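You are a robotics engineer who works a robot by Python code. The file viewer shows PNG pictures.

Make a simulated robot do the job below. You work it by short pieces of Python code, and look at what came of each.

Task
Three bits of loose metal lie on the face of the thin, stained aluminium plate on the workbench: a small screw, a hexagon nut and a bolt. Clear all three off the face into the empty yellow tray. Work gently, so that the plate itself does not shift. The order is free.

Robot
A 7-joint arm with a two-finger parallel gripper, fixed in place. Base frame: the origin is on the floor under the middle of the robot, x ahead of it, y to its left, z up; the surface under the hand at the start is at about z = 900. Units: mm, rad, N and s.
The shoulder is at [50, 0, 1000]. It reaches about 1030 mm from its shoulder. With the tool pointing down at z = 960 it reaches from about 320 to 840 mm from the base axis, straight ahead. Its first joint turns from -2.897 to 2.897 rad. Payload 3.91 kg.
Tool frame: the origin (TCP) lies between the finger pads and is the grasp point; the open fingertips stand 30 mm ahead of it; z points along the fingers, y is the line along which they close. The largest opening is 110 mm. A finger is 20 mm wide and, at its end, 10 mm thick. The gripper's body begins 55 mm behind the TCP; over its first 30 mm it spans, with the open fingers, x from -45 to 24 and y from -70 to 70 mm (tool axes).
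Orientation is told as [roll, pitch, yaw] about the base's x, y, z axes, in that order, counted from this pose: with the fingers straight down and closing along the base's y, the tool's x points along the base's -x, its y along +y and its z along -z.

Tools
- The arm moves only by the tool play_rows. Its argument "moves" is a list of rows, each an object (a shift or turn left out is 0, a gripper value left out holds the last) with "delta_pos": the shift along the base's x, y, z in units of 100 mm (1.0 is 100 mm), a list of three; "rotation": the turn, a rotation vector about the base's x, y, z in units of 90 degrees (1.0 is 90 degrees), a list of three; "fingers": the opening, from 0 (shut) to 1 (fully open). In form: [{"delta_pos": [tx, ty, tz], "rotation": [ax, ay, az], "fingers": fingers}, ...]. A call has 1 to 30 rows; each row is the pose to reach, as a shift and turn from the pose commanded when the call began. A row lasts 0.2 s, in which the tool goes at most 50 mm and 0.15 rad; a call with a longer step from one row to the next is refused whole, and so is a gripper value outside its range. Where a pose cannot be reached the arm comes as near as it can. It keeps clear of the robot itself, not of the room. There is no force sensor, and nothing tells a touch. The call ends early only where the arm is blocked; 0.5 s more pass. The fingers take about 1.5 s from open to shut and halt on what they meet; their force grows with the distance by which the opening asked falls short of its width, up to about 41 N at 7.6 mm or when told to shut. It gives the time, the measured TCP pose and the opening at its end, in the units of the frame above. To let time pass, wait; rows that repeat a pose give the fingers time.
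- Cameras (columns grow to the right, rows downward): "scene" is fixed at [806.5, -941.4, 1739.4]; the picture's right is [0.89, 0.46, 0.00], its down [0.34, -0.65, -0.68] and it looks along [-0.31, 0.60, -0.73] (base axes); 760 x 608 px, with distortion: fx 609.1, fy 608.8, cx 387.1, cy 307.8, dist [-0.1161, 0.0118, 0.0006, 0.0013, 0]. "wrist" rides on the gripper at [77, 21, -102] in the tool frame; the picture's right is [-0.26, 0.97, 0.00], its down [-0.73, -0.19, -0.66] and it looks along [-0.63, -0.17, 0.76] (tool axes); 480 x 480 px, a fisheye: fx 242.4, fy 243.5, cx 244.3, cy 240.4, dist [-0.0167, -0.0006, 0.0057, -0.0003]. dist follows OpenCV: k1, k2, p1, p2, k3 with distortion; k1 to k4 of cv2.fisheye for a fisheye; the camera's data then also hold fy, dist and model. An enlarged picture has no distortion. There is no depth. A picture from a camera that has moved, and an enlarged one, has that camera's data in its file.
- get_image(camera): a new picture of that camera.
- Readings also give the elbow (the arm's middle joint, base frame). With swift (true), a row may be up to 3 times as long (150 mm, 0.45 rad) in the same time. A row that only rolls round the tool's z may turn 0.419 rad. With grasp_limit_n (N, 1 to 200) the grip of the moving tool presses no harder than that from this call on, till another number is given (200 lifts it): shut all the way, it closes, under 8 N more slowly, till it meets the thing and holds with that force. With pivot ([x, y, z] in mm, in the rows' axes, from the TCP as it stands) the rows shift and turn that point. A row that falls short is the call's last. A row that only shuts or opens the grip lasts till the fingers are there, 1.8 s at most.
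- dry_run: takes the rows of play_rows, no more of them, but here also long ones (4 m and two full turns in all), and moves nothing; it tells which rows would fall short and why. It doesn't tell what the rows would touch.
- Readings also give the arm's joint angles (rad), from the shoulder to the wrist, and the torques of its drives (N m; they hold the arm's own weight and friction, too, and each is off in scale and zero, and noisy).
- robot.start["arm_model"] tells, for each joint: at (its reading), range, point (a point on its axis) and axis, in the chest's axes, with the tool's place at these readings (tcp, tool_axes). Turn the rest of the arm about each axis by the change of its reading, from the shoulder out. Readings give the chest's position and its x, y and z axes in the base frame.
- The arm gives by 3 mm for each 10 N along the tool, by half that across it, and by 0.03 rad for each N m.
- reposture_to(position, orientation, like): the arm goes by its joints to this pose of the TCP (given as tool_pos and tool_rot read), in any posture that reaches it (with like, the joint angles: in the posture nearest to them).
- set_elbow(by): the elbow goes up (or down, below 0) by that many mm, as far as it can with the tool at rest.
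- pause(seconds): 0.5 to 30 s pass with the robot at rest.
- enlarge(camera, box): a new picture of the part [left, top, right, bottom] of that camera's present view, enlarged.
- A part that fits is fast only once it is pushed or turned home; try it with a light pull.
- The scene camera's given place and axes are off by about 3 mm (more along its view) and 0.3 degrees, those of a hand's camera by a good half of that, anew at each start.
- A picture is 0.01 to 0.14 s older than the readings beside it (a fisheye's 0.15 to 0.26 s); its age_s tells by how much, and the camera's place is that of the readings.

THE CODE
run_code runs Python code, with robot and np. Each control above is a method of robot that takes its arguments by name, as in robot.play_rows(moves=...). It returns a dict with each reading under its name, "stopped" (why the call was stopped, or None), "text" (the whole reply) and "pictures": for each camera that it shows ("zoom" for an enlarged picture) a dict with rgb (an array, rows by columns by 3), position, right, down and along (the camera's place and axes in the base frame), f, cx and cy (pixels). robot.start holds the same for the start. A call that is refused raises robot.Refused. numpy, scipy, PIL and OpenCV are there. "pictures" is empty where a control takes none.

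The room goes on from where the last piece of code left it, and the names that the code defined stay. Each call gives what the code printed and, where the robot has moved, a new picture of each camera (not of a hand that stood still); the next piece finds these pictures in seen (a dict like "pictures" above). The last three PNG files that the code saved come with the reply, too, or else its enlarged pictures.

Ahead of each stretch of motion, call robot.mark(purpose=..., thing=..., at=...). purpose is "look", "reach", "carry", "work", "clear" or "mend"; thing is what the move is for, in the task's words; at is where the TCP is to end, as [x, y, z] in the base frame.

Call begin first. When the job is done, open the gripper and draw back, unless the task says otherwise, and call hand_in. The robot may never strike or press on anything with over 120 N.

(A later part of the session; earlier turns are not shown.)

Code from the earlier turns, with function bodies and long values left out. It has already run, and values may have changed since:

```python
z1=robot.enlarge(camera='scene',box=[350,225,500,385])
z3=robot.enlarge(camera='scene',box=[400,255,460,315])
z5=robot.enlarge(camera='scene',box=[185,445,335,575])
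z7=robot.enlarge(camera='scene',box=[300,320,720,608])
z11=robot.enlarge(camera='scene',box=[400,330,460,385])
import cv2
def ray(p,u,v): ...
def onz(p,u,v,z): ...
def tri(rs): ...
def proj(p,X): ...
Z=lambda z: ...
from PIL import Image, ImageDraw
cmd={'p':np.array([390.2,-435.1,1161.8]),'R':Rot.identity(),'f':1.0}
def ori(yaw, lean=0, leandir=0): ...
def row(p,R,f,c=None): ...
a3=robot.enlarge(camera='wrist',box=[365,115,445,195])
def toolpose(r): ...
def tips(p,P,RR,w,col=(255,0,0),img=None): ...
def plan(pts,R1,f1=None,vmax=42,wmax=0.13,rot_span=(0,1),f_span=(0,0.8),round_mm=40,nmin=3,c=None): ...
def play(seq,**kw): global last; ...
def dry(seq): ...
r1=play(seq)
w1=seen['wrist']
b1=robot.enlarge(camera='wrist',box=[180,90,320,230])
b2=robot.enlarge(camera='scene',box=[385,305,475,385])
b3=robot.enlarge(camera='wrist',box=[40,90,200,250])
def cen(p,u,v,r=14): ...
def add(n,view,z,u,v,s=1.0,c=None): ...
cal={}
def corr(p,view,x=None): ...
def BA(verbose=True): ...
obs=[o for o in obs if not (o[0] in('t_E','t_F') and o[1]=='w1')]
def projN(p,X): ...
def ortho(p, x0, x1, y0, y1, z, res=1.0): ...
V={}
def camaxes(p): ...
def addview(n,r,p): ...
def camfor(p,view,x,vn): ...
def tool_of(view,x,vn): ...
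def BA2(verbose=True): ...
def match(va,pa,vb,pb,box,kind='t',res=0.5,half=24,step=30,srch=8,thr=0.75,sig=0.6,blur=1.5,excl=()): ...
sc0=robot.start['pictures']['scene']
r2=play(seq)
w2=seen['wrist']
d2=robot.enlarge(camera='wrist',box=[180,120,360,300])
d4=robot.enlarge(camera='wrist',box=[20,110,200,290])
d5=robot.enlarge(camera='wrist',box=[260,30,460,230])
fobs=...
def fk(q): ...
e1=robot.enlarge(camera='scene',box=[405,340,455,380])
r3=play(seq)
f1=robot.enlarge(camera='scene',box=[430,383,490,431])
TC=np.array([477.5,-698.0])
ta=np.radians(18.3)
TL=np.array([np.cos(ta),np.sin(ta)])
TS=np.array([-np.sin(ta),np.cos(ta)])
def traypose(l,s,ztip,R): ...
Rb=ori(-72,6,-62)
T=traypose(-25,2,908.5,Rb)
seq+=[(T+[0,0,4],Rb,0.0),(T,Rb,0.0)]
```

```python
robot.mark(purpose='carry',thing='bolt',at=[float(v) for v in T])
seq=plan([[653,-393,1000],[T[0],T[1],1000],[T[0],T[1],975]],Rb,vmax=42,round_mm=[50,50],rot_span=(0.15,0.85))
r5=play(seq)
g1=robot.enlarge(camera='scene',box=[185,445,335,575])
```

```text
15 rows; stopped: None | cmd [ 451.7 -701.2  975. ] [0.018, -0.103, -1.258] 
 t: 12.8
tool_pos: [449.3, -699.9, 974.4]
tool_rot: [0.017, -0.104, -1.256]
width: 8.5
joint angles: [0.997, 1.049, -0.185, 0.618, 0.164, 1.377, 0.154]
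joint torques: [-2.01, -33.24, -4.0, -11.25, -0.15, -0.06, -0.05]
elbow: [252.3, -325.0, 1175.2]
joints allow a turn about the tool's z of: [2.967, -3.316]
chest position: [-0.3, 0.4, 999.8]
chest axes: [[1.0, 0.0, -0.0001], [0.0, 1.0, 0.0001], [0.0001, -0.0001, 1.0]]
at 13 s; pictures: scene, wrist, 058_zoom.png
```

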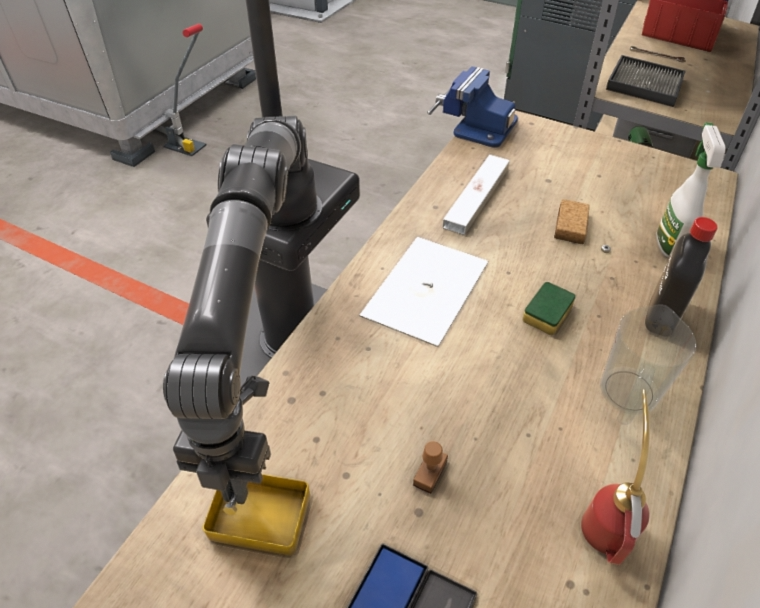

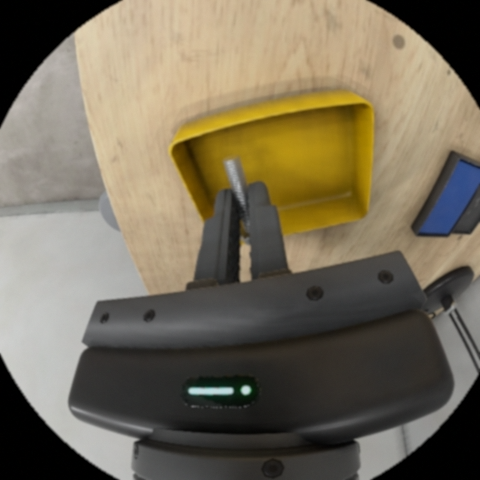

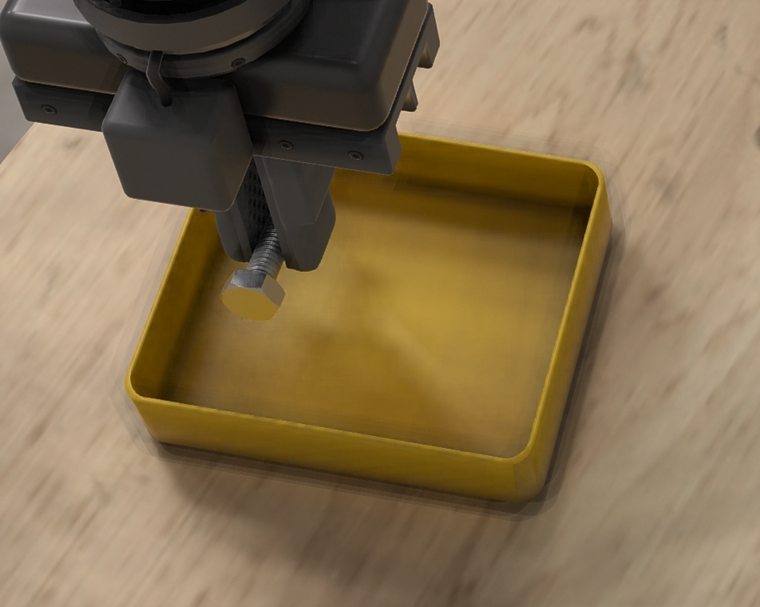

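```python
w5=seen['wrist']; addview('w5',r5,w5)
g2=robot.enlarge(camera='wrist',box=[155,70,385,250])
BA2(False); vc=cal['vc']
for a,b in [((603,165),(370,101)),((520,461),(366,216)),((240,111),(171,145))]:
    print(tri([ray(vc(Z(z5),'s'),*a),ray(vc(w5,'w5'),*b)]))
T=traypose(-21,1,908.5,Rb)
robot.mark(purpose='carry',thing='bolt',at=[float(v) for v in T])
r6=play(plan([T],Rb,vmax=12))
g3=robot.enlarge(camera='scene',box=[195,465,315,560])
```

```text
(array([ 522.8, -631. ,  931.3]), [0.047284879389387816, 0.047284879389268716])
(array([ 553.5, -723.8,  931.9]), [1.201796396385202, 1.2017963963851779])
(array([ 404.8, -670.9,  931.6]), [0.598800842615309, 0.598800842615479])
5 rows; stopped: None | cmd [ 455.8 -700.9  938.3] [0.018, -0.103, -1.258] 
 t: 14.2
tool_pos: [454.8, -700.7, 937.3]
tool_rot: [0.017, -0.104, -1.256]
width: 8.6
joint angles: [0.986, 1.07, -0.183, 0.67, 0.164, 1.306, 0.155]
joint torques: [-2.72, -33.06, -3.65, -8.98, -0.04, 0.0, 0.0]
elbow: [257.2, -329.0, 1169.0]
joints allow a turn about the tool's z of: [2.967, -3.316]
chest position: [-0.4, 0.4, 999.8]
chest axes: [[1.0, 0.0, 0.0], [0.0, 1.0, 0.0], [0.0, 0.0, 1.0]]
at 14 s; pictures: scene, wrist, 060_zoom.png, 062_zoom.png
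```

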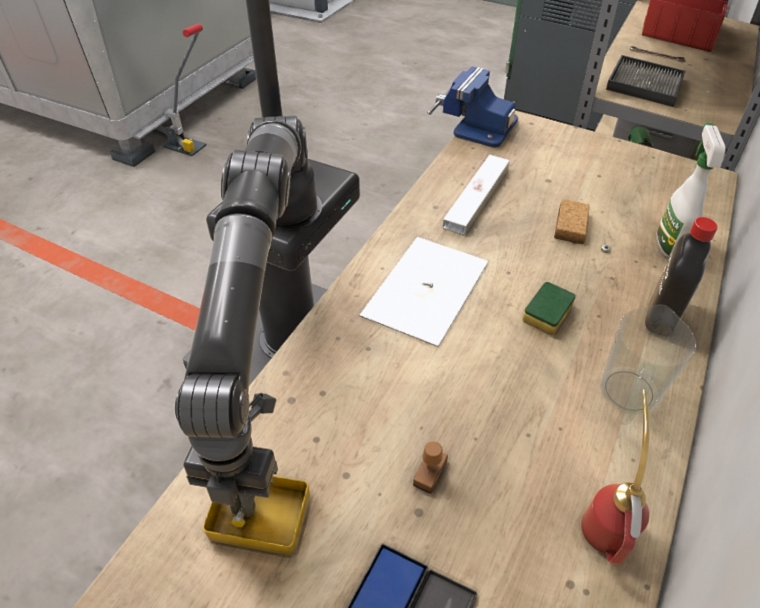

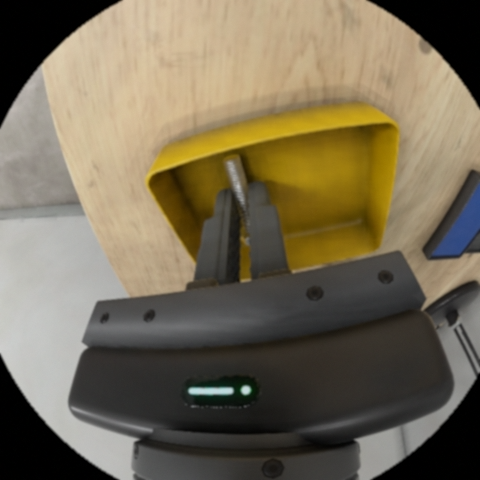

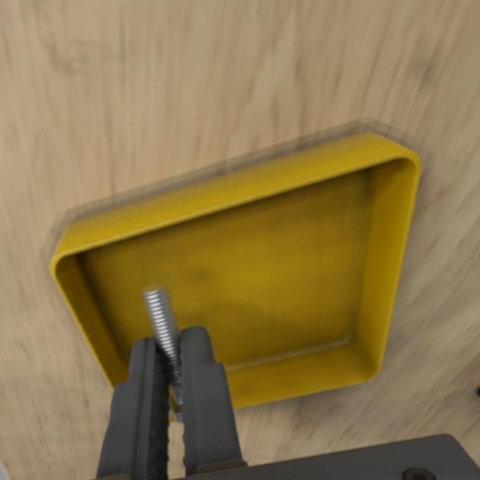

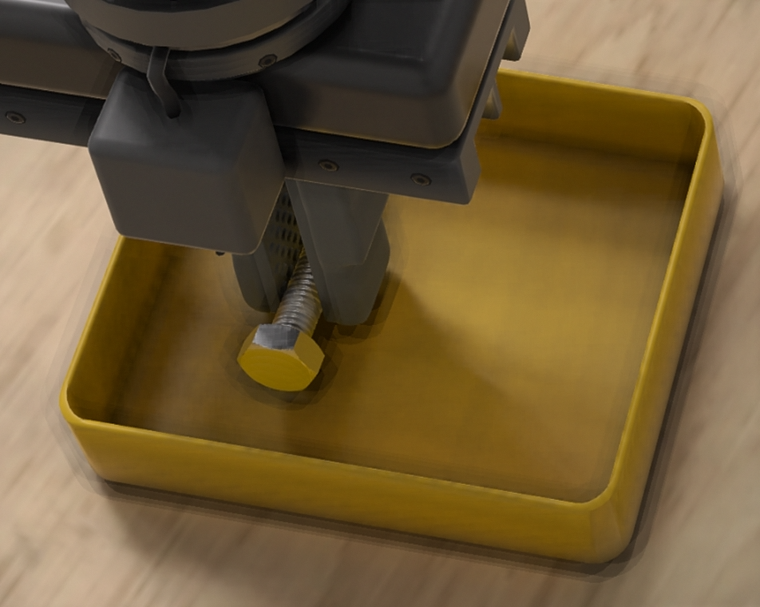

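```python
h1=robot.enlarge(camera='scene',box=[400,255,460,315])
print('diff to start',np.abs(Z(h1)['rgb'].astype(float)-Z(z3)['rgb']).mean())
vc=cal['vc']; zp=cal['x'][13]; print(zp)
print('tip',tri([ray(vc(Z(h1),'s'),295,291),ray(vc(Z(a3),'w0'),193.5,265)]))
print('flange',tri([ray(vc(Z(h1),'s'),389,307),ray(vc(Z(a3),'w0'),188,303)]))
print(onz(vc(Z(h1),'s'),295,291,zp+2),onz(vc(Z(h1),'s'),389,307,zp+5.2),onz(vc(Z(h1),'s'),405,312,zp+6))
Image.fromarray(np.hstack([ortho(vc(Z(h1),'s'),470,520,-185,-135,zp+4,0.08),ortho(vc(Z(a3),'w0'),470,520,-185,-135,zp+4,0.08)])).save('t.png')
```

```text
diff to start 1.6158928003699529
902.5498884191793
tip (array([ 485.2, -162.1,  904.6]), [0.6412145840010629, 0.6412145840010331])
flange (array([ 504.3, -161.1,  907.8]), [0.21406670775043998, 0.21406670775051262])
[ 485.2 -162.8  904.5] [ 504.2 -161.3  907.7] [ 507.8 -161.8  908.5]
at 14 s; pictures: t.png
```

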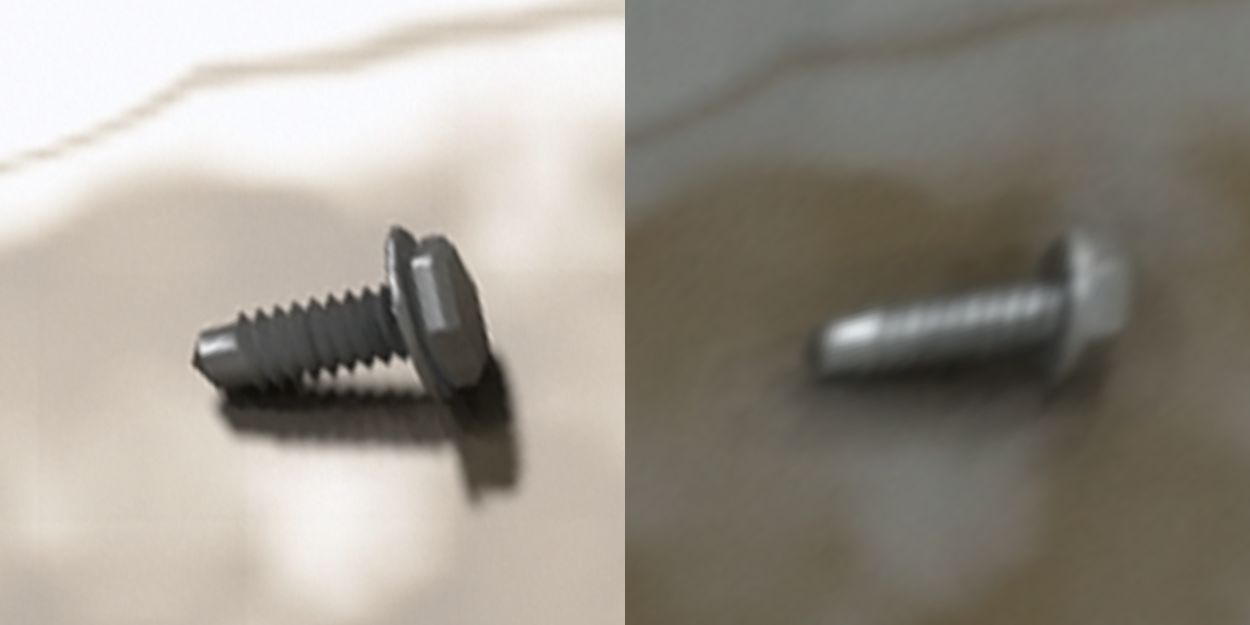

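```python
robot.mark(purpose='clear',thing='bolt',at=[float(v) for v in cmd['p']+[0,0,50]])
r7=play([(cmd['p'],cmd['R'],28/110)])
S=[500.0,-161.5]
robot.mark(purpose='reach',thing='small screw',at=[500.0,-161.5,934.5])
p=cmd['p']
seq=plan([[p[0],p[1]+3,1005],[S[0],S[1],1015],[S[0],S[1],970]],ori(4),vmax=46,round_mm=[35,60],rot_span=(0.15,0.92))
r8=play(seq)
```

```text
1 rows; stopped: None | cmd [ 455.8 -700.9  938.3] [0.018, -0.103, -1.258] 
 t: 15.2
tool_pos: [454.9, -700.7, 936.9]
tool_rot: [0.017, -0.104, -1.256]
width: 28.6
joint angles: [0.986, 1.07, -0.183, 0.67, 0.164, 1.307, 0.155]
joint torques: [-1.25, -34.34, -4.58, -9.99, -0.06, -0.03, -0.04]
elbow: [256.3, -328.4, 1166.4]
joints allow a turn about the tool's z of: [2.967, -3.316]
chest position: [-0.3, 0.4, 999.8]
chest axes: [[1.0, 0.0, -0.0001], [0.0, 1.0, 0.0001], [0.0001, -0.0001, 1.0]]
20 rows; stopped: None | cmd [ 500.  -161.5  970. ] [0.0, 0.0, 0.07] 
 t: 19.5
tool_pos: [499.5, -160.9, 969.7]
tool_rot: [0.001, -0.002, 0.07]
width: 28.6
joint angles: [0.494, 0.255, 0.169, 2.002, -0.054, 0.887, -0.367]
joint torques: [-1.21, -17.36, -1.98, -8.53, 0.02, 0.09, -0.08]
elbow: [179.9, -62.2, 1397.9]
joints allow a turn about the tool's z of: [3.491, -3.491]
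chest position: [-0.4, 0.5, 999.8]
chest axes: [[1.0, 0.0, -0.0001], [0.0, 1.0, 0.0], [0.0001, 0.0, 1.0]]
at 19 s; pictures: scene, wrist
```

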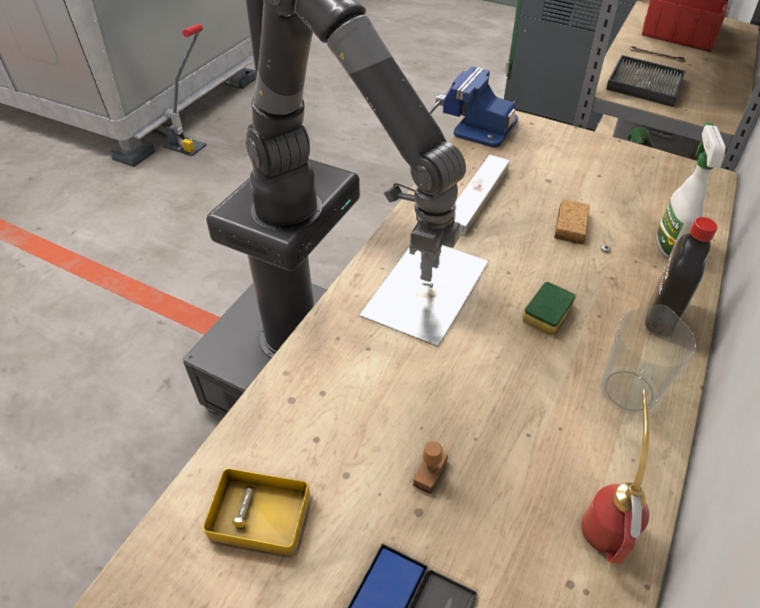

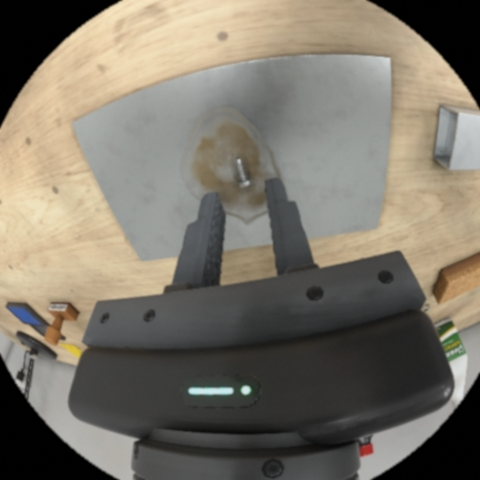

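```python
w8=seen['wrist']; addview('w8',r8,w8); BA2(False); vc=cal['vc']
i1=robot.enlarge(camera='wrist',box=[185,125,300,240])
i2=robot.enlarge(camera='scene',box=[398,250,458,305])
i3=robot.enlarge(camera='wrist',box=[50,100,190,280]); i4=robot.enlarge(camera='wrist',box=[340,30,430,120]); i5=robot.enlarge(camera='wrist',box=[330,180,420,270]); i6=robot.enlarge(camera='wrist',box=[130,10,330,110])
P,RR=cal['tool']('w8')
tips(vc(Z(i1),'w8'),P,RR,28.6+2.2).resize((960,960),Image.BICUBIC).save('t.png')
tips(vc(Z(i2),'s'),P,RR,28.6+2.2).save('t2.png')
Image.fromarray(np.vstack([np.hstack([Z(i3)['rgb'],Z(i4)['rgb']]),np.hstack([Z(i5)['rgb'],Z(i6)['rgb']])])).save('t3.png')
q=vc(Z(z11),'s'); X=onz(q,469,171,903); print([ (h,proj(q,X-[0,0,h])) for h in (2,3,4)])
print(fk(r8['joint angles']),V['w8']['R'].T@(V['w8']['C']-V['w8']['P']))
for n in ('p_c1','p_c4'): print(n,proj(vc(Z(i3),'w8'),cal['X'][n]))
print(proj(vc(Z(i4),'w8'),cal['X']['p_c2']),proj(vc(Z(i5),'w8'),cal['X']['p_c3']))
```

```text
[(2, array([468.2, 178.7])), (3, array([467.7, 182.6])), (4, array([467.3, 186.5]))]
[ 500.3 -162.1  970.4] [  76.1   21.1 -102.9]
p_c1 [132.9 102.1]
p_c4 [364.7 428.9]
[136.7 282.5] [222.4 265. ]
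at 19 s; pictures: t.png, t2.png, t3.png
```

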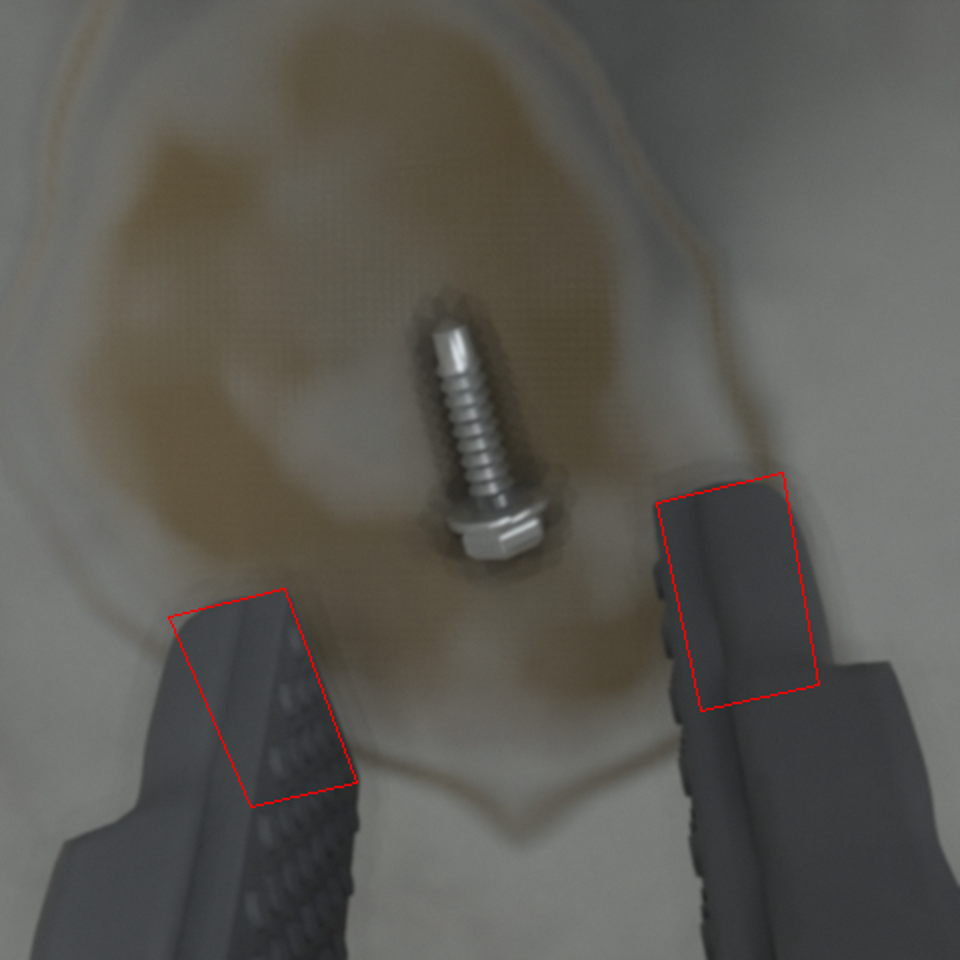

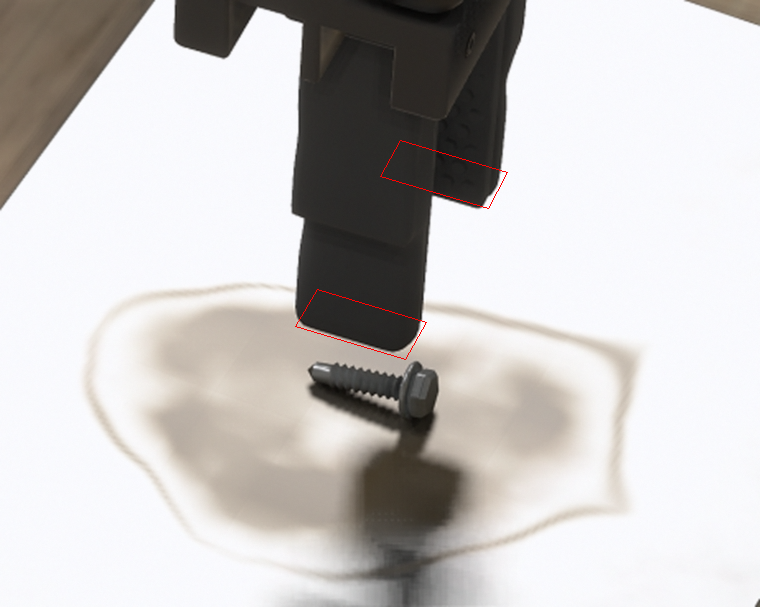

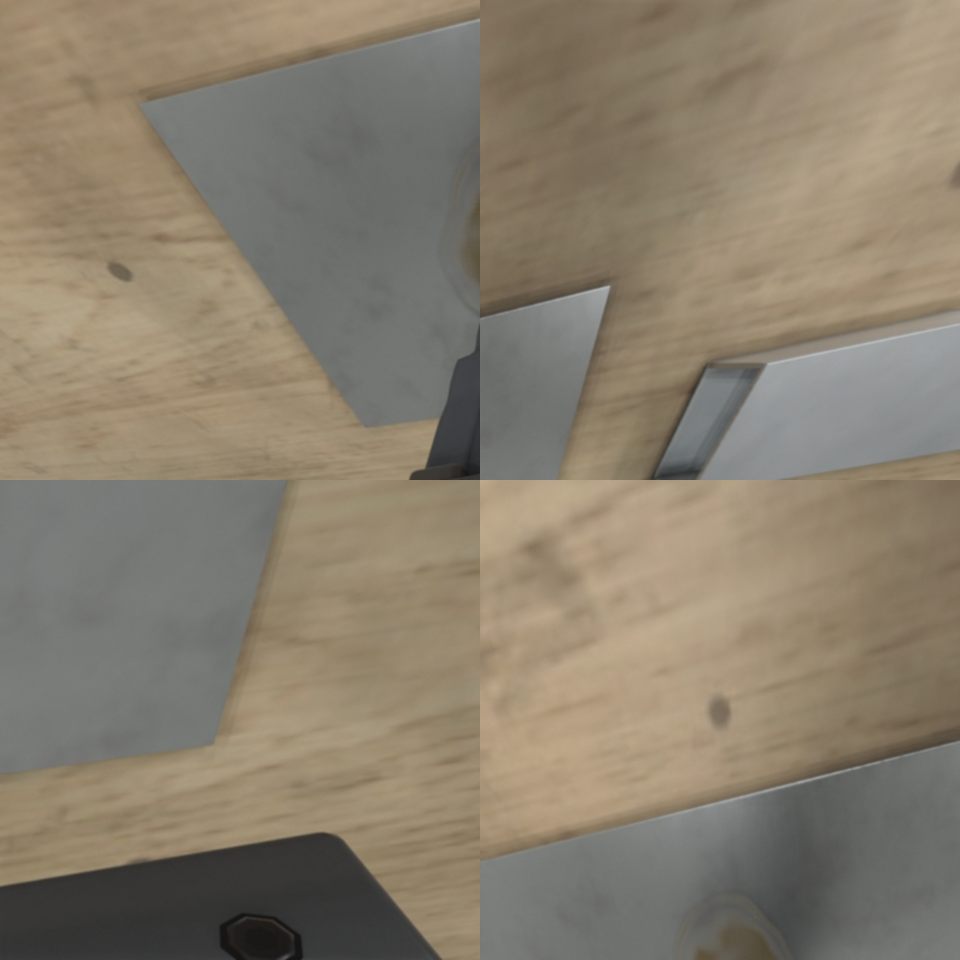

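```python
add('p_c1','w8',i3,139.5,104);add('p_c4','w8',i3,367,427.5);add('p_c2','w8',i4,130.5,286);add('p_c3','w8',i5,213.5,264)
add('t_B','w8',i3,120,271,c=15);add('t_C','w8',i6,239,231,c=20)
add('p_st','w8',i1,261,420,2);add('p_st','s',i2,641,347,3)
add('x_tip','w8',i1,223.5,159.5,1.5);add('x_tip','s',i2,308,370,1.5)
fobs+=[('w8','w8',Z(i1),-1,10,28.6,143,294),('w8','w8',Z(i1),-1,-10,28.6,179.5,391),('w8','w8',Z(i1),1,10,28.6,327.5,250),('s','w8',Z(i2),1,-10,28.6,484,210)]
BA2(False)
ex=[(405,590,-380,-25),(540,680,-450,-270)]
for pb in (Z(i3),Z(i4),Z(i5),Z(i6)): match('s',Z(z1),'w8',pb,(350,800,-450,100),excl=ex,blur=2,half=20,step=24)
BA2()
vc=cal['vc']; zp=cal['x'][13]; P,RR=cal['tool']('w8'); print('tool',P,'tips above plate',P[2]-30-zp)
print('flange',tri([ray(vc(Z(i2),'s'),410,389),ray(vc(Z(i1),'w8'),248.5,255)]))
o=np.hstack([ortho(vc(Z(i2),'s'),470,520,-185,-135,zp,0.08),ortho(vc(Z(i1),'w8'),470,520,-185,-135,zp,0.08)]); Image.fromarray(o).save('t.png')
```

```text
s w8 8 matches
s w8 9 matches
s w8 12 matches
s w8 7 matches
res p_c1 s [-0.5 -2.2]
res p_st w8 [5.1 0.5]
res p_st s [ -4.3 163.8]
f w0 w0 -1 10 [-1.3 -2.2]; f w0 w0 -1 -10 [ 0.5 -0.9]; f w0 w0 1 10 [-0.2  0.1]; f w0 w0 1 -10 [-1.8 -1.4]; f w1 w1 -1 10 [-0.3 -0.8]; f w1 w1 -1 -10 [-0.   0.8]; f w1 w1 1 10 [0.2 0.4]; f s w1 -1 -10 [-1.4 -2.8]; f s w1 1 -10 [-0.6 -3.2]; f w2 w2 -1 10 [ 3.3 -1.3]; f w2 w2 -1 -10 [ 2.8 -3.1]; f w2 w2 1 10 [-3.9  1.6]; f s w2 -1 -10 [-3.1  2.5]; f s w2 1 -10 [0.4 1.7]; f w8 w8 -1 10 [-0.8  0.5]; f w8 w8 -1 -10 [-0.7  0.4]; f w8 w8 1 10 [0.2 0.9]; f s w8 1 -10 [  1.2 -13.7]; 
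pair s w1 t 46 med abs [0.28, 0.18]
pair s w1 t 29 med abs [0.23, 0.16]
pair s w0 t 33 med abs [0.42, 0.24]
pair s w0 t 23 med abs [0.18, 0.53]
pair s w1 t 81 med abs [0.16, 0.12]
pair s w1 t 80 med abs [0.1, 0.11]
pair s w0 t 112 med abs [0.12, 0.19]
pair s w0 t 6 med abs [0.82, 0.53]
pair w0 w1 t 50 med abs [0.11, 0.11]
pair s w2 t 44 med abs [0.3, 0.17]
pair s w2 t 21 med abs [0.22, 0.15]
pair s w2 t 68 med abs [0.15, 0.12]
pair s w2 t 42 med abs [0.15, 0.12]
pair w1 w2 t 72 med abs [0.04, 0.07]
pair w1 w2 t 39 med abs [0.03, 0.12]
pair s w8 t 8 med abs [0.04, 0.17]
pair s w8 t 9 med abs [0.11, 0.3]
pair s w8 t 12 med abs [0.11, 0.08]
pair s w8 t 7 med abs [0.04, 0.16]
cost 308.87187020979286 scene [-1.8 -0.6  4.7  2.1 -8.5 -0.7] wrist [ 1.4 -1.1  0.4  0.1 -4.9 -6.2] table/plate/delta [898.  901.8   1.1   0.    0.5  -0.5  -0.2] [0.7 0.7 0.1 0.3]
view errs ['w0', 'w1', 'w2', 'w5', 'w8'] [[ 0.1  1.4 -0.6 -0.8 -0.2 -0.1]
 [-0.1 -0.8  1.2 -1.8 -2.1  3.1]
 [ 0.  -0.6 -2.7 -0.2 -0.3 -0.9]
 [-0.1  0.   0.3  0.9 -0.3 -0.7]
 [ 0.1  0.7  1.5 -0.9  1.1  0.6]]
p_c1 [ 417.3 -288.6  901.8]
p_c2 [417.1 -38.6 901.8]
p_c3 [576.9 -38.1 901.8]
p_c4 [ 577.4 -288.4  901.8]
p_st [ 549.9 -165.2  901.8]
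x_nut [784.6 118.3 903. ]
x_tip [ 485.5 -162.6  904.1]
tool [ 499.6 -160.2  971.2] tips above plate 39.45151021696313
flange (array([ 504.3, -161.1,  906.9]), [0.11364235434649933, 0.11364235434645771])
at 19 s; pictures: t.png
```

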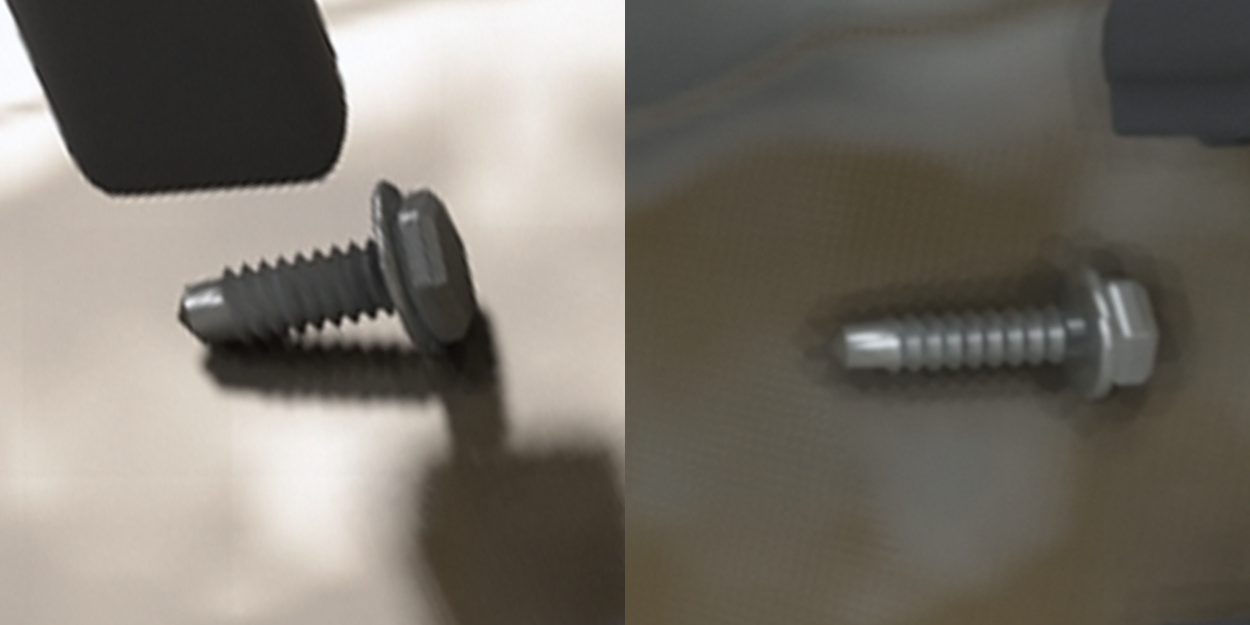

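```python
obs=[o for o in obs if not(o[0]=='p_st' and o[1]=='s')]; add('p_st','s',i2,629,511,3)
def zoomcheck(zp_,raw):
    H,W=zp_['rgb'].shape[:2]; uu,vv=np.meshgrid(np.arange(W),np.arange(H))
    D=((uu-zp_['cx'])/zp_['f'])[...,None]*zp_['right']+((vv-zp_['cy'])/zp_['f'])[...,None]*zp_['down']+zp_['along']
    u,v=projN(raw,raw['position']+D*100); w=cv2.remap(raw['rgb'],u.astype('f4'),v.astype('f4'),cv2.INTER_CUBIC)
    g=lambda a:(lambda l:cv2.GaussianBlur(l,(0,0),3)-cv2.GaussianBlur(l,(0,0),15))(np.log(a.astype('f4').sum(2)+10))
    M=np.eye(2,3,dtype='f4'); cc,M=cv2.findTransformECC(g(zp_['rgb']),g(w),M,cv2.MOTION_AFFINE)
    return round(cc,3),np.round(M[:,:2],4).tolist(),np.round(M@[W/2,H/2,1]-[W/2,H/2],2).tolist()
for n,z,raw in [('b1',b1,w1),('b3',b3,w1),('d2',d2,w2),('d4',d4,w2),('d5',d5,w2),('i1',i1,w8),('i3',i3,w8),('z7',z7,sc0),('z5',z5,sc0)]:
    print(n,zoomcheck(Z(z),raw))
BA2()
vc=cal['vc']
for nm,pic,view,r,s,fx,w,uv in [('w1',Z(b2),'w1',r1,1,-10,40.6,(455,358)),('w2',Z(e1),'w2',r2,1,-10,32.5,(494,415)),('w3',Z(f1),'w3',r3,1,-10,36.4,(441,383)),('w8',Z(i2),'w8',r8,1,-10,28.6,(484,210))]:
    P,RR=toolpose(r); P=(P+fk(r['joint angles']))/2; X=P+RR@[fx,s*(w/2+1.1),30]; o,d=ray(vc(pic,'s'),*uv)
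    t=(X[:2]-o[:2])@d[:2]/(d[:2]@d[:2]); print(nm,X,o+t*d-X)
```

```text
b1 (0.947, [[1.003499984741211, -0.002199999988079071], [-0.0010000000474974513, 1.0046000480651855]], [-1.48, -1.24])
b3 (0.951, [[1.0002000331878662, -0.0007999999797903001], [9.999999747378752e-05, 0.9968000054359436]], [-0.74, -0.39])
d2 (0.95, [[1.0042999982833862, -9.999999747378752e-05], [0.00139999995008111, 0.9944999814033508]], [-1.54, 0.17])
d4 (0.982, [[0.9991999864578247, -9.999999747378752e-05], [-0.0005000000237487257, 1.0]], [-0.52, -0.43])
Traceback (most recent call last):
  File "code28", line 11, in <module>
    print(n,zoomcheck(Z(z),raw))
            ~~~~~~~~~^^^^^^^^^^
  File "code28", line 8, in zoomcheck
    M=np.eye(2,3,dtype='f4'); cc,M=cv2.findTransformECC(g(zp_['rgb']),g(w),M,cv2.MOTION_AFFINE)
                                   ~~~~~~~~~~~~~~~~~~~~^^^^^^^^^^^^^^^^^^^^^^^^^^^^^^^^^^^^^^^^
cv2.error: OpenCV(4.12.0) /io/opencv/modules/video/src/ecc.cpp:589: error: (-7:Iterations do not converge) The algorithm stopped before its convergence. The correlation is going to be minimized. Images may be uncorrelated or non-overlapped in function 'findTransformECC'
at 19 s; pictures: none, as the robot has not moved
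```

```python
BA2()
vc=cal['vc']
for nm,pic,view,r,s,fx,w,uv in [('w1',Z(b2),'w1',r1,1,-10,40.6,(455,358)),('w2',Z(e1),'w2',r2,1,-10,32.5,(494,415)),('w3',Z(f1),'w3',r3,1,-10,36.4,(441,383)),('w8',Z(i2),'w8',r8,1,-10,28.6,(484,210))]:
    P,RR=toolpose(r); P=(P+fk(r['joint angles']))/2; X=P+RR@[fx,s*(w/2+1.1),30]; o,d=ray(vc(pic,'s'),*uv)
    t=(X[:2]-o[:2])@d[:2]/(d[:2]@d[:2]); print(nm,X,o+t*d-X)
j1=robot.enlarge(camera='scene',box=[398,250,458,305]); j2=robot.enlarge(camera='wrist',box=[185,125,300,240])
print(np.abs(Z(j1)['rgb'].astype(float)-Z(i2)['rgb']).mean(),np.abs(Z(j2)['rgb'].astype(float)-Z(i1)['rgb']).mean(),Z(j2)['position'],Z(i1)['position'])
Image.fromarray(Z(j1)['rgb']).save('t.png')
```

```text
res p_c1 s [-0.5 -2.2]
f w0 w0 -1 10 [-1.3 -2.2]; f w0 w0 -1 -10 [ 0.5 -0.9]; f w0 w0 1 10 [-0.3  0.1]; f w0 w0 1 -10 [-1.8 -1.4]; f w1 w1 -1 10 [-0.3 -0.8]; f w1 w1 -1 -10 [-0.   0.8]; f w1 w1 1 10 [0.2 0.4]; f s w1 -1 -10 [-1.5 -2.7]; f s w1 1 -10 [-0.6 -3.1]; f w2 w2 -1 10 [ 3.3 -1.3]; f w2 w2 -1 -10 [ 2.8 -3.1]; f w2 w2 1 10 [-3.8  1.6]; f s w2 -1 -10 [-3.1  2.6]; f s w2 1 -10 [0.4 1.7]; f w8 w8 -1 10 [-0.8  0.5]; f w8 w8 -1 -10 [-0.7  0.4]; f w8 w8 1 10 [0.2 0.9]; f s w8 1 -10 [  1.  -13.5]; 
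pair s w1 t 46 med abs [0.28, 0.18]
pair s w1 t 29 med abs [0.23, 0.16]
pair s w0 t 33 med abs [0.42, 0.24]
pair s w0 t 23 med abs [0.18, 0.53]
pair s w1 t 81 med abs [0.16, 0.12]
pair s w1 t 80 med abs [0.1, 0.11]
pair s w0 t 112 med abs [0.13, 0.19]
pair s w0 t 6 med abs [0.82, 0.53]
pair w0 w1 t 50 med abs [0.11, 0.11]
pair s w2 t 44 med abs [0.3, 0.17]
pair s w2 t 21 med abs [0.23, 0.15]
pair s w2 t 68 med abs [0.15, 0.12]
pair s w2 t 42 med abs [0.15, 0.12]
pair w1 w2 t 72 med abs [0.04, 0.07]
pair w1 w2 t 39 med abs [0.03, 0.12]
pair s w8 t 8 med abs [0.02, 0.17]
pair s w8 t 9 med abs [0.12, 0.3]
pair s w8 t 12 med abs [0.11, 0.08]
pair s w8 t 7 med abs [0.03, 0.13]
cost 226.64261607538828 scene [-1.7 -0.6  4.8  2.  -8.5 -0.7] wrist [ 1.4 -1.1  0.4  0.1 -4.9 -6.2] table/plate/delta [898.  901.8   1.1   0.    0.5  -0.5  -0.2] [0.7 0.7 0.1 0.3]
view errs ['w0', 'w1', 'w2', 'w5', 'w8'] [[ 0.   1.5 -0.6 -0.8 -0.3 -0.1]
 [-0.1 -0.8  1.2 -1.7 -2.1  3.1]
 [ 0.  -0.5 -2.7 -0.1 -0.3 -0.9]
 [-0.1  0.   0.3  0.9 -0.3 -0.7]
 [ 0.1  0.7  1.5 -0.8  1.1  0.6]]
p_c1 [ 417.2 -288.6  901.8]
p_c2 [417.1 -38.6 901.8]
p_c3 [576.9 -38.1 901.8]
p_c4 [ 577.4 -288.3  901.8]
p_st [ 549.1 -166.2  901.8]
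x_nut [784.6 118.3 903. ]
x_tip [ 485.5 -162.6  904.1]
w1 [ 598.8 -337.2  950.3] [-0.1 -0.  -0.6]
w2 [ 596.7 -331.4  900.8] [-0.2 -0.1 -2.3]
w3 [ 674.2 -398.9  901.4] [0.3 0.1 1.3]
w8 [ 508.9 -145.4  940.1] [ 0.1  0.1 -0.9]
0.7997940691927512 1.9230815972222222 [ 421.9 -145.3 1072.5] [ 421.9 -145.3 1072.5]
at 19 s; pictures: t.png
```

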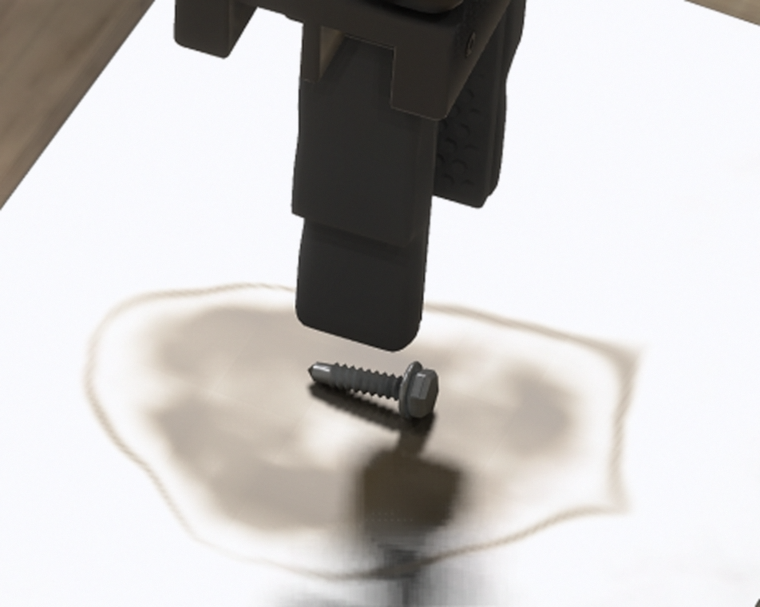

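```python
T=[500.5,-161.8,935.0]
robot.mark(purpose='reach',thing='small screw',at=T)
r9=play(plan([T],ori(4),f1=23/110,vmax=11,f_span=(0,0.4)))
k1=robot.enlarge(camera='scene',box=[403,262,453,305]); k2=robot.enlarge(camera='wrist',box=[195,155,295,255])
Image.fromarray(Z(k1)['rgb']).save('t.png'); Image.fromarray(Z(k2)['rgb']).resize((960,960),Image.BICUBIC).save('t2.png')
```

```text
5 rows; stopped: None | cmd [ 500.5 -161.8  935. ] [0.0, 0.0, 0.07] 
 t: 20.9
tool_pos: [500.7, -162.2, 934.3]
tool_rot: [0.001, -0.002, 0.07]
width: 23.5
joint angles: [0.487, 0.307, 0.162, 2.033, -0.066, 0.805, -0.356]
joint torques: [-2.35, -18.11, -1.9, -8.25, -0.12, 0.1, -0.04]
elbow: [198.1, -72.4, 1388.1]
joints allow a turn about the tool's z of: [4.363, -3.491]
chest position: [-0.3, 0.5, 999.8]
chest axes: [[1.0, 0.0, -0.0001], [0.0, 1.0, 0.0], [0.0001, 0.0, 1.0]]
at 21 s; pictures: scene, wrist, t.png, t2.png
```

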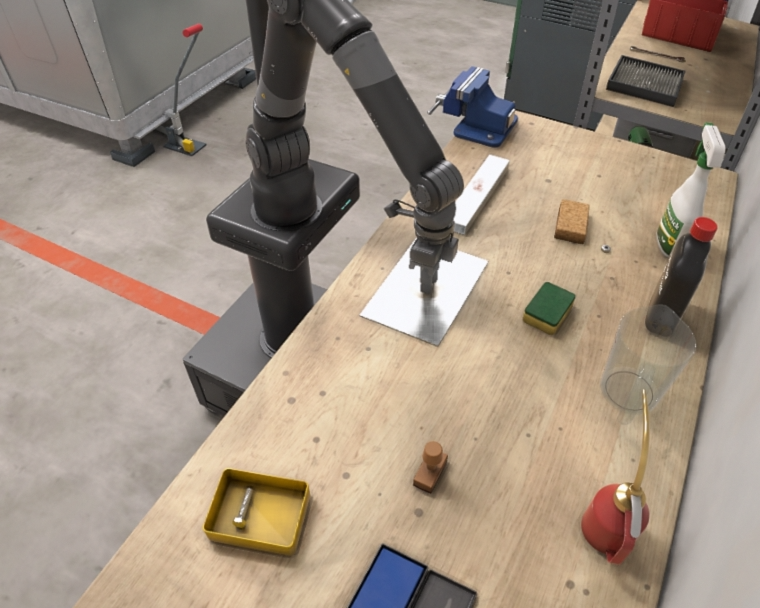

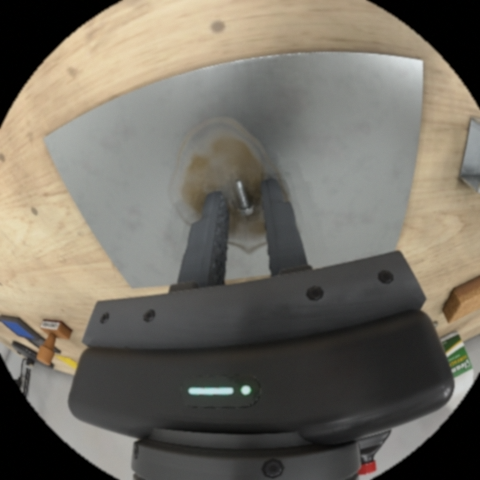

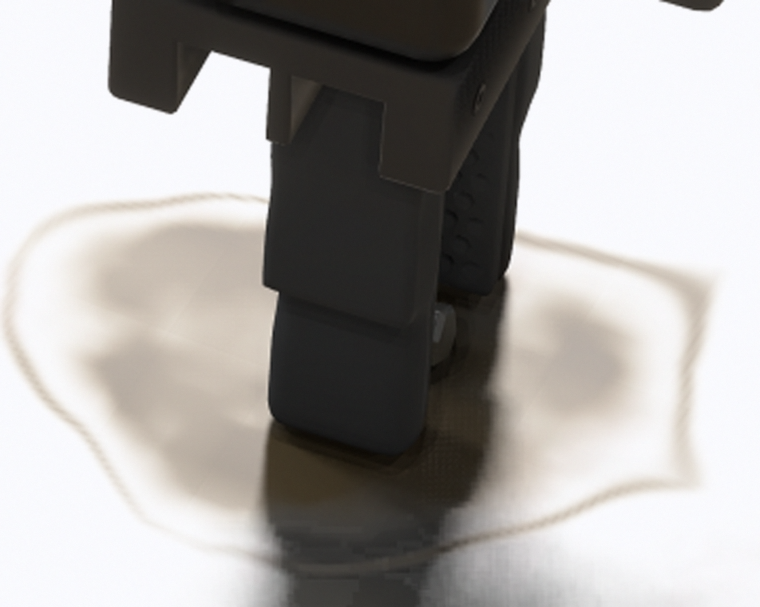

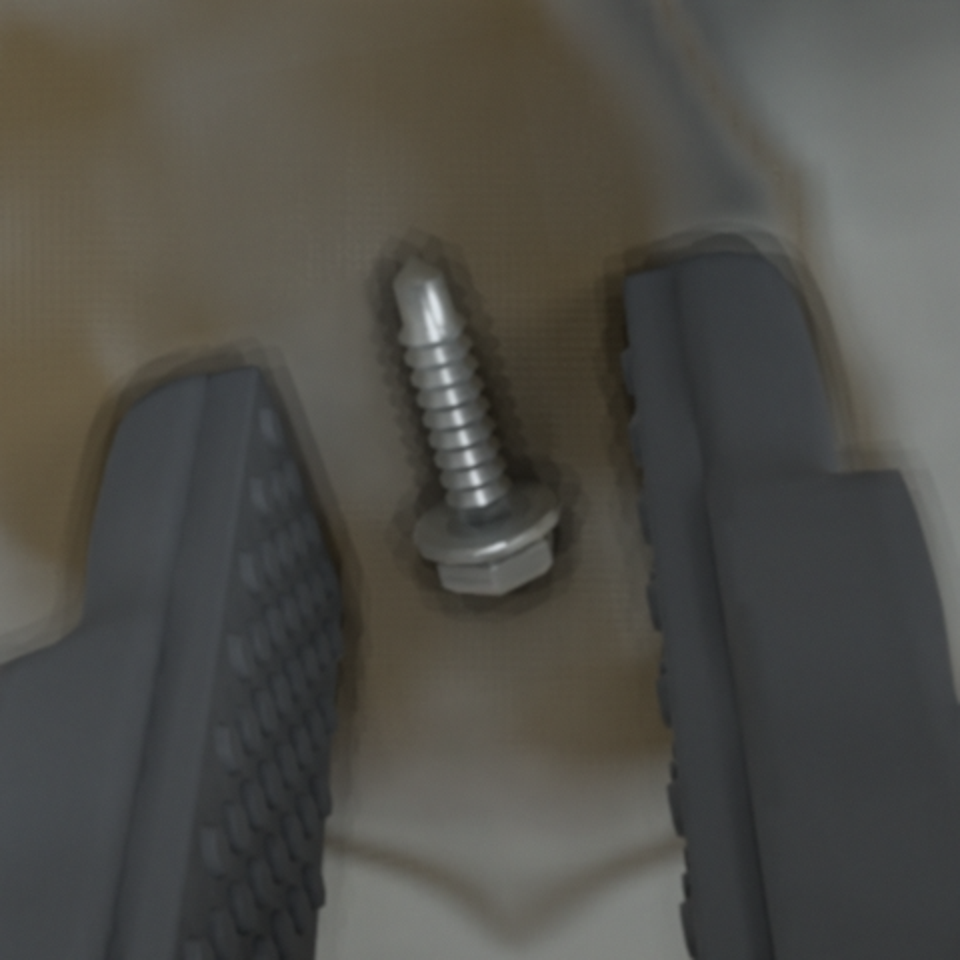

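```python
w9=seen['wrist']; addview('w9',r9,w9)
k3=robot.enlarge(camera='wrist',box=[25,110,165,300]); k4=robot.enlarge(camera='wrist',box=[375,25,450,100]); k5=robot.enlarge(camera='wrist',box=[130,5,330,105])
Image.fromarray(np.hstack([Z(k3)['rgb'],Z(k4)['rgb'],Z(k5)['rgb']])).save('t.png')
k=np.clip((Z(k1)['rgb'][230:500,240:540].astype(float)/255)**0.55*330,0,255).astype('u1'); Image.fromarray(k).resize((1200,1080),Image.BICUBIC).save('t2.png')
```

```text
at 21 s; pictures: t.png, t2.png
```

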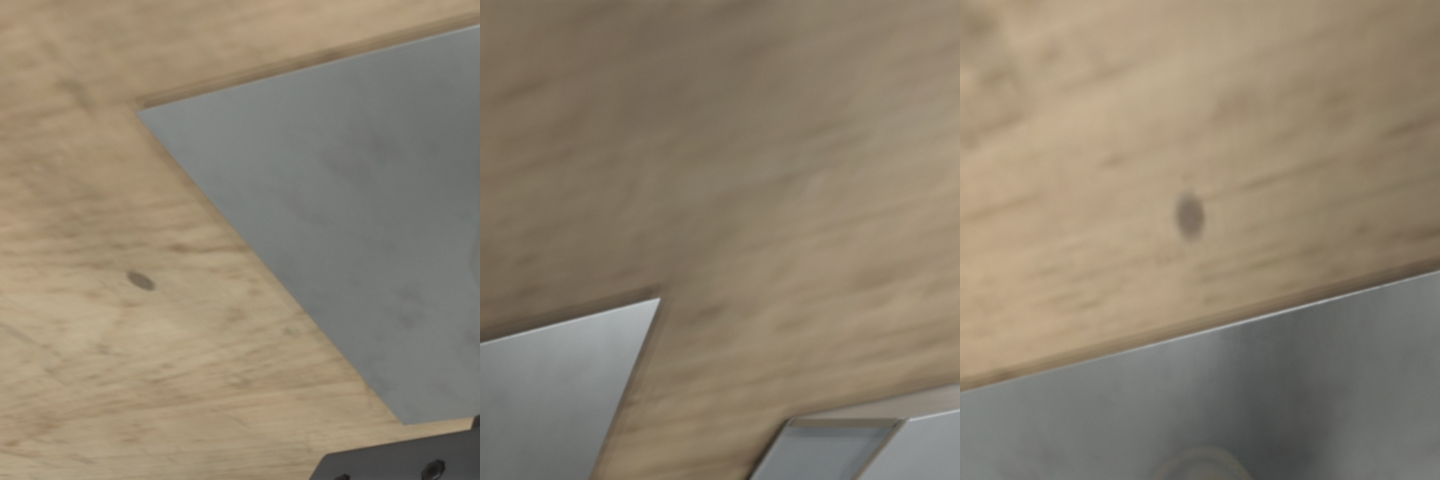

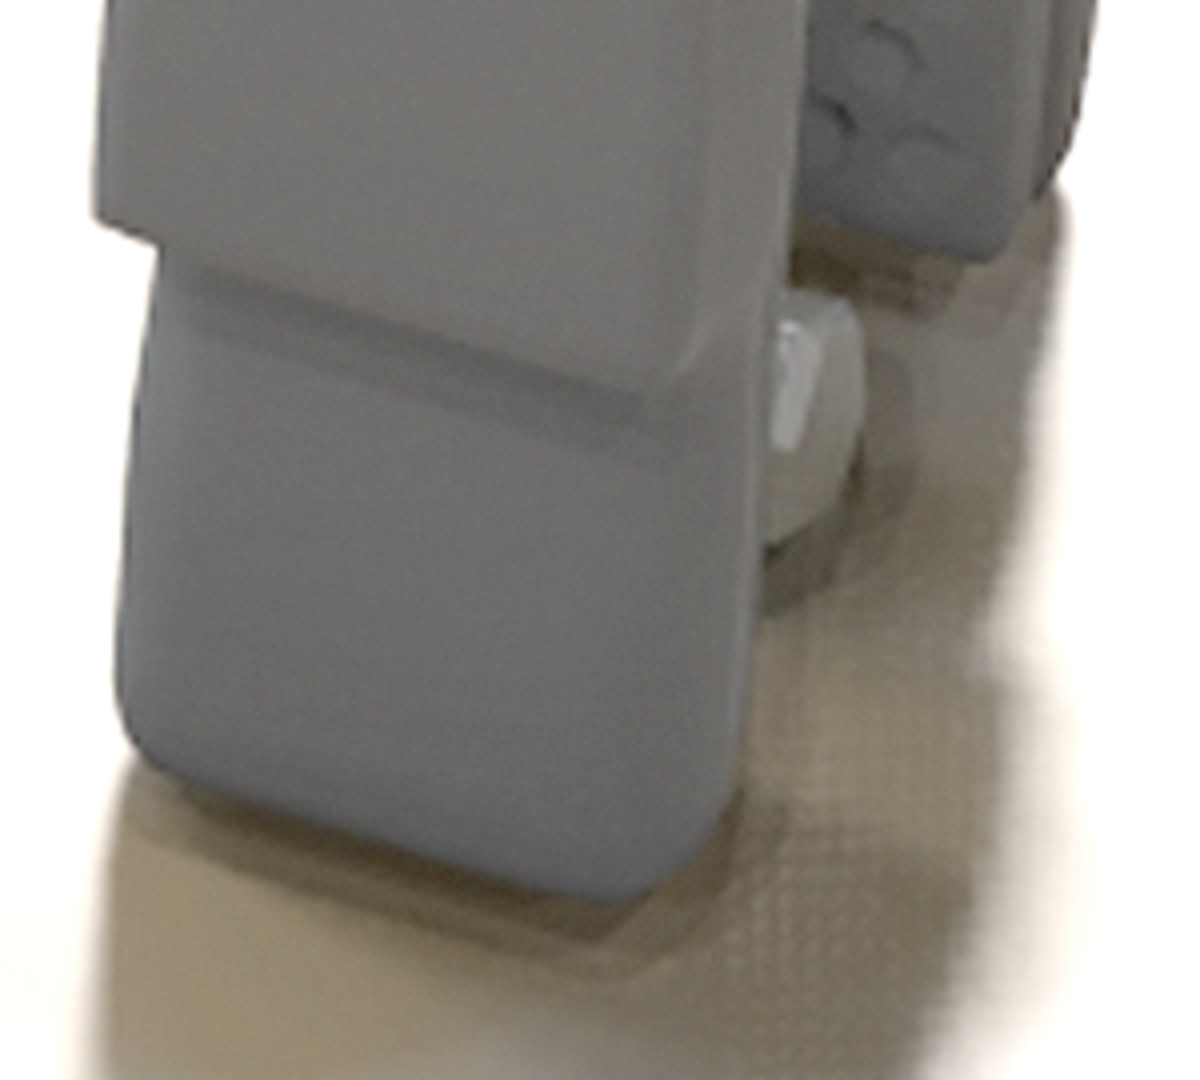

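```python
add('p_c1','w9',k3,137.5,112);add('p_c4','w9',k3,403,424);add('p_c2','w9',k4,181,297.5)
add('t_B','w9',k3,141,281,c=17);add('t_C','w9',k5,229,217,c=27)
add('p_st','w9',k2,257,470,2);add('x_tip','w9',k2,208,129,1.5)
fobs+=[('w9','w9',Z(k2),-1,10,23.5,129,182.5),('w9','w9',Z(k2),1,10,23.5,312,138),('s','w9',Z(k1),1,-10,23.5,490,298)]
BA2(False); zp=cal['x'][13]; P,RR=cal['tool']('w9'); print('tool',P,'plate',zp,'table',cal['x'][12],'gap',P[2]-30-zp, 'fk',fk(r9['joint angles']))
vc=cal['vc']; F=tri([ray(vc(Z(i2),'s'),410,389),ray(vc(Z(k2),'w9'),243,264)]); print(F, RR.T@(F[0]-P))
```

```text
tool [ 500.5 -161.8  934.2] plate 902.493416533375 table 898.7657388235955 gap 1.691846497497636 fk [ 501.  -162.7  935.6]
(array([ 504.6, -161.9,  908. ]), [0.15950172384266167, 0.15950172384267455]) [-4.1 -0.4 26.2]
at 21 s; pictures: none, as the robot has not moved
```

```python
r10=play([(cmd['p'],cmd['R'],0.0)],grasp_limit_n=15)
l2=robot.enlarge(camera='wrist',box=[195,155,295,255])
```

```text
1 rows; stopped: None | cmd [ 500.5 -161.8  935. ] [0.0, 0.0, 0.07] 
 t: 22.6
tool_pos: [500.9, -162.2, 934.0]
tool_rot: [0.001, -0.002, 0.07]
width: 9.2
joint angles: [0.487, 0.307, 0.162, 2.033, -0.068, 0.805, -0.356]
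joint torques: [-2.25, -17.61, -2.54, -8.23, -0.05, 0.13, 0.02]
elbow: [198.4, -70.8, 1388.7]
joints allow a turn about the tool's z of: [4.363, -3.491]
chest position: [-0.4, 0.5, 999.8]
chest axes: [[1.0, 0.0, 0.0], [0.0, 1.0, 0.0], [0.0, 0.0, 1.0]]
at 23 s; pictures: scene, wrist, 084_zoom.png
```

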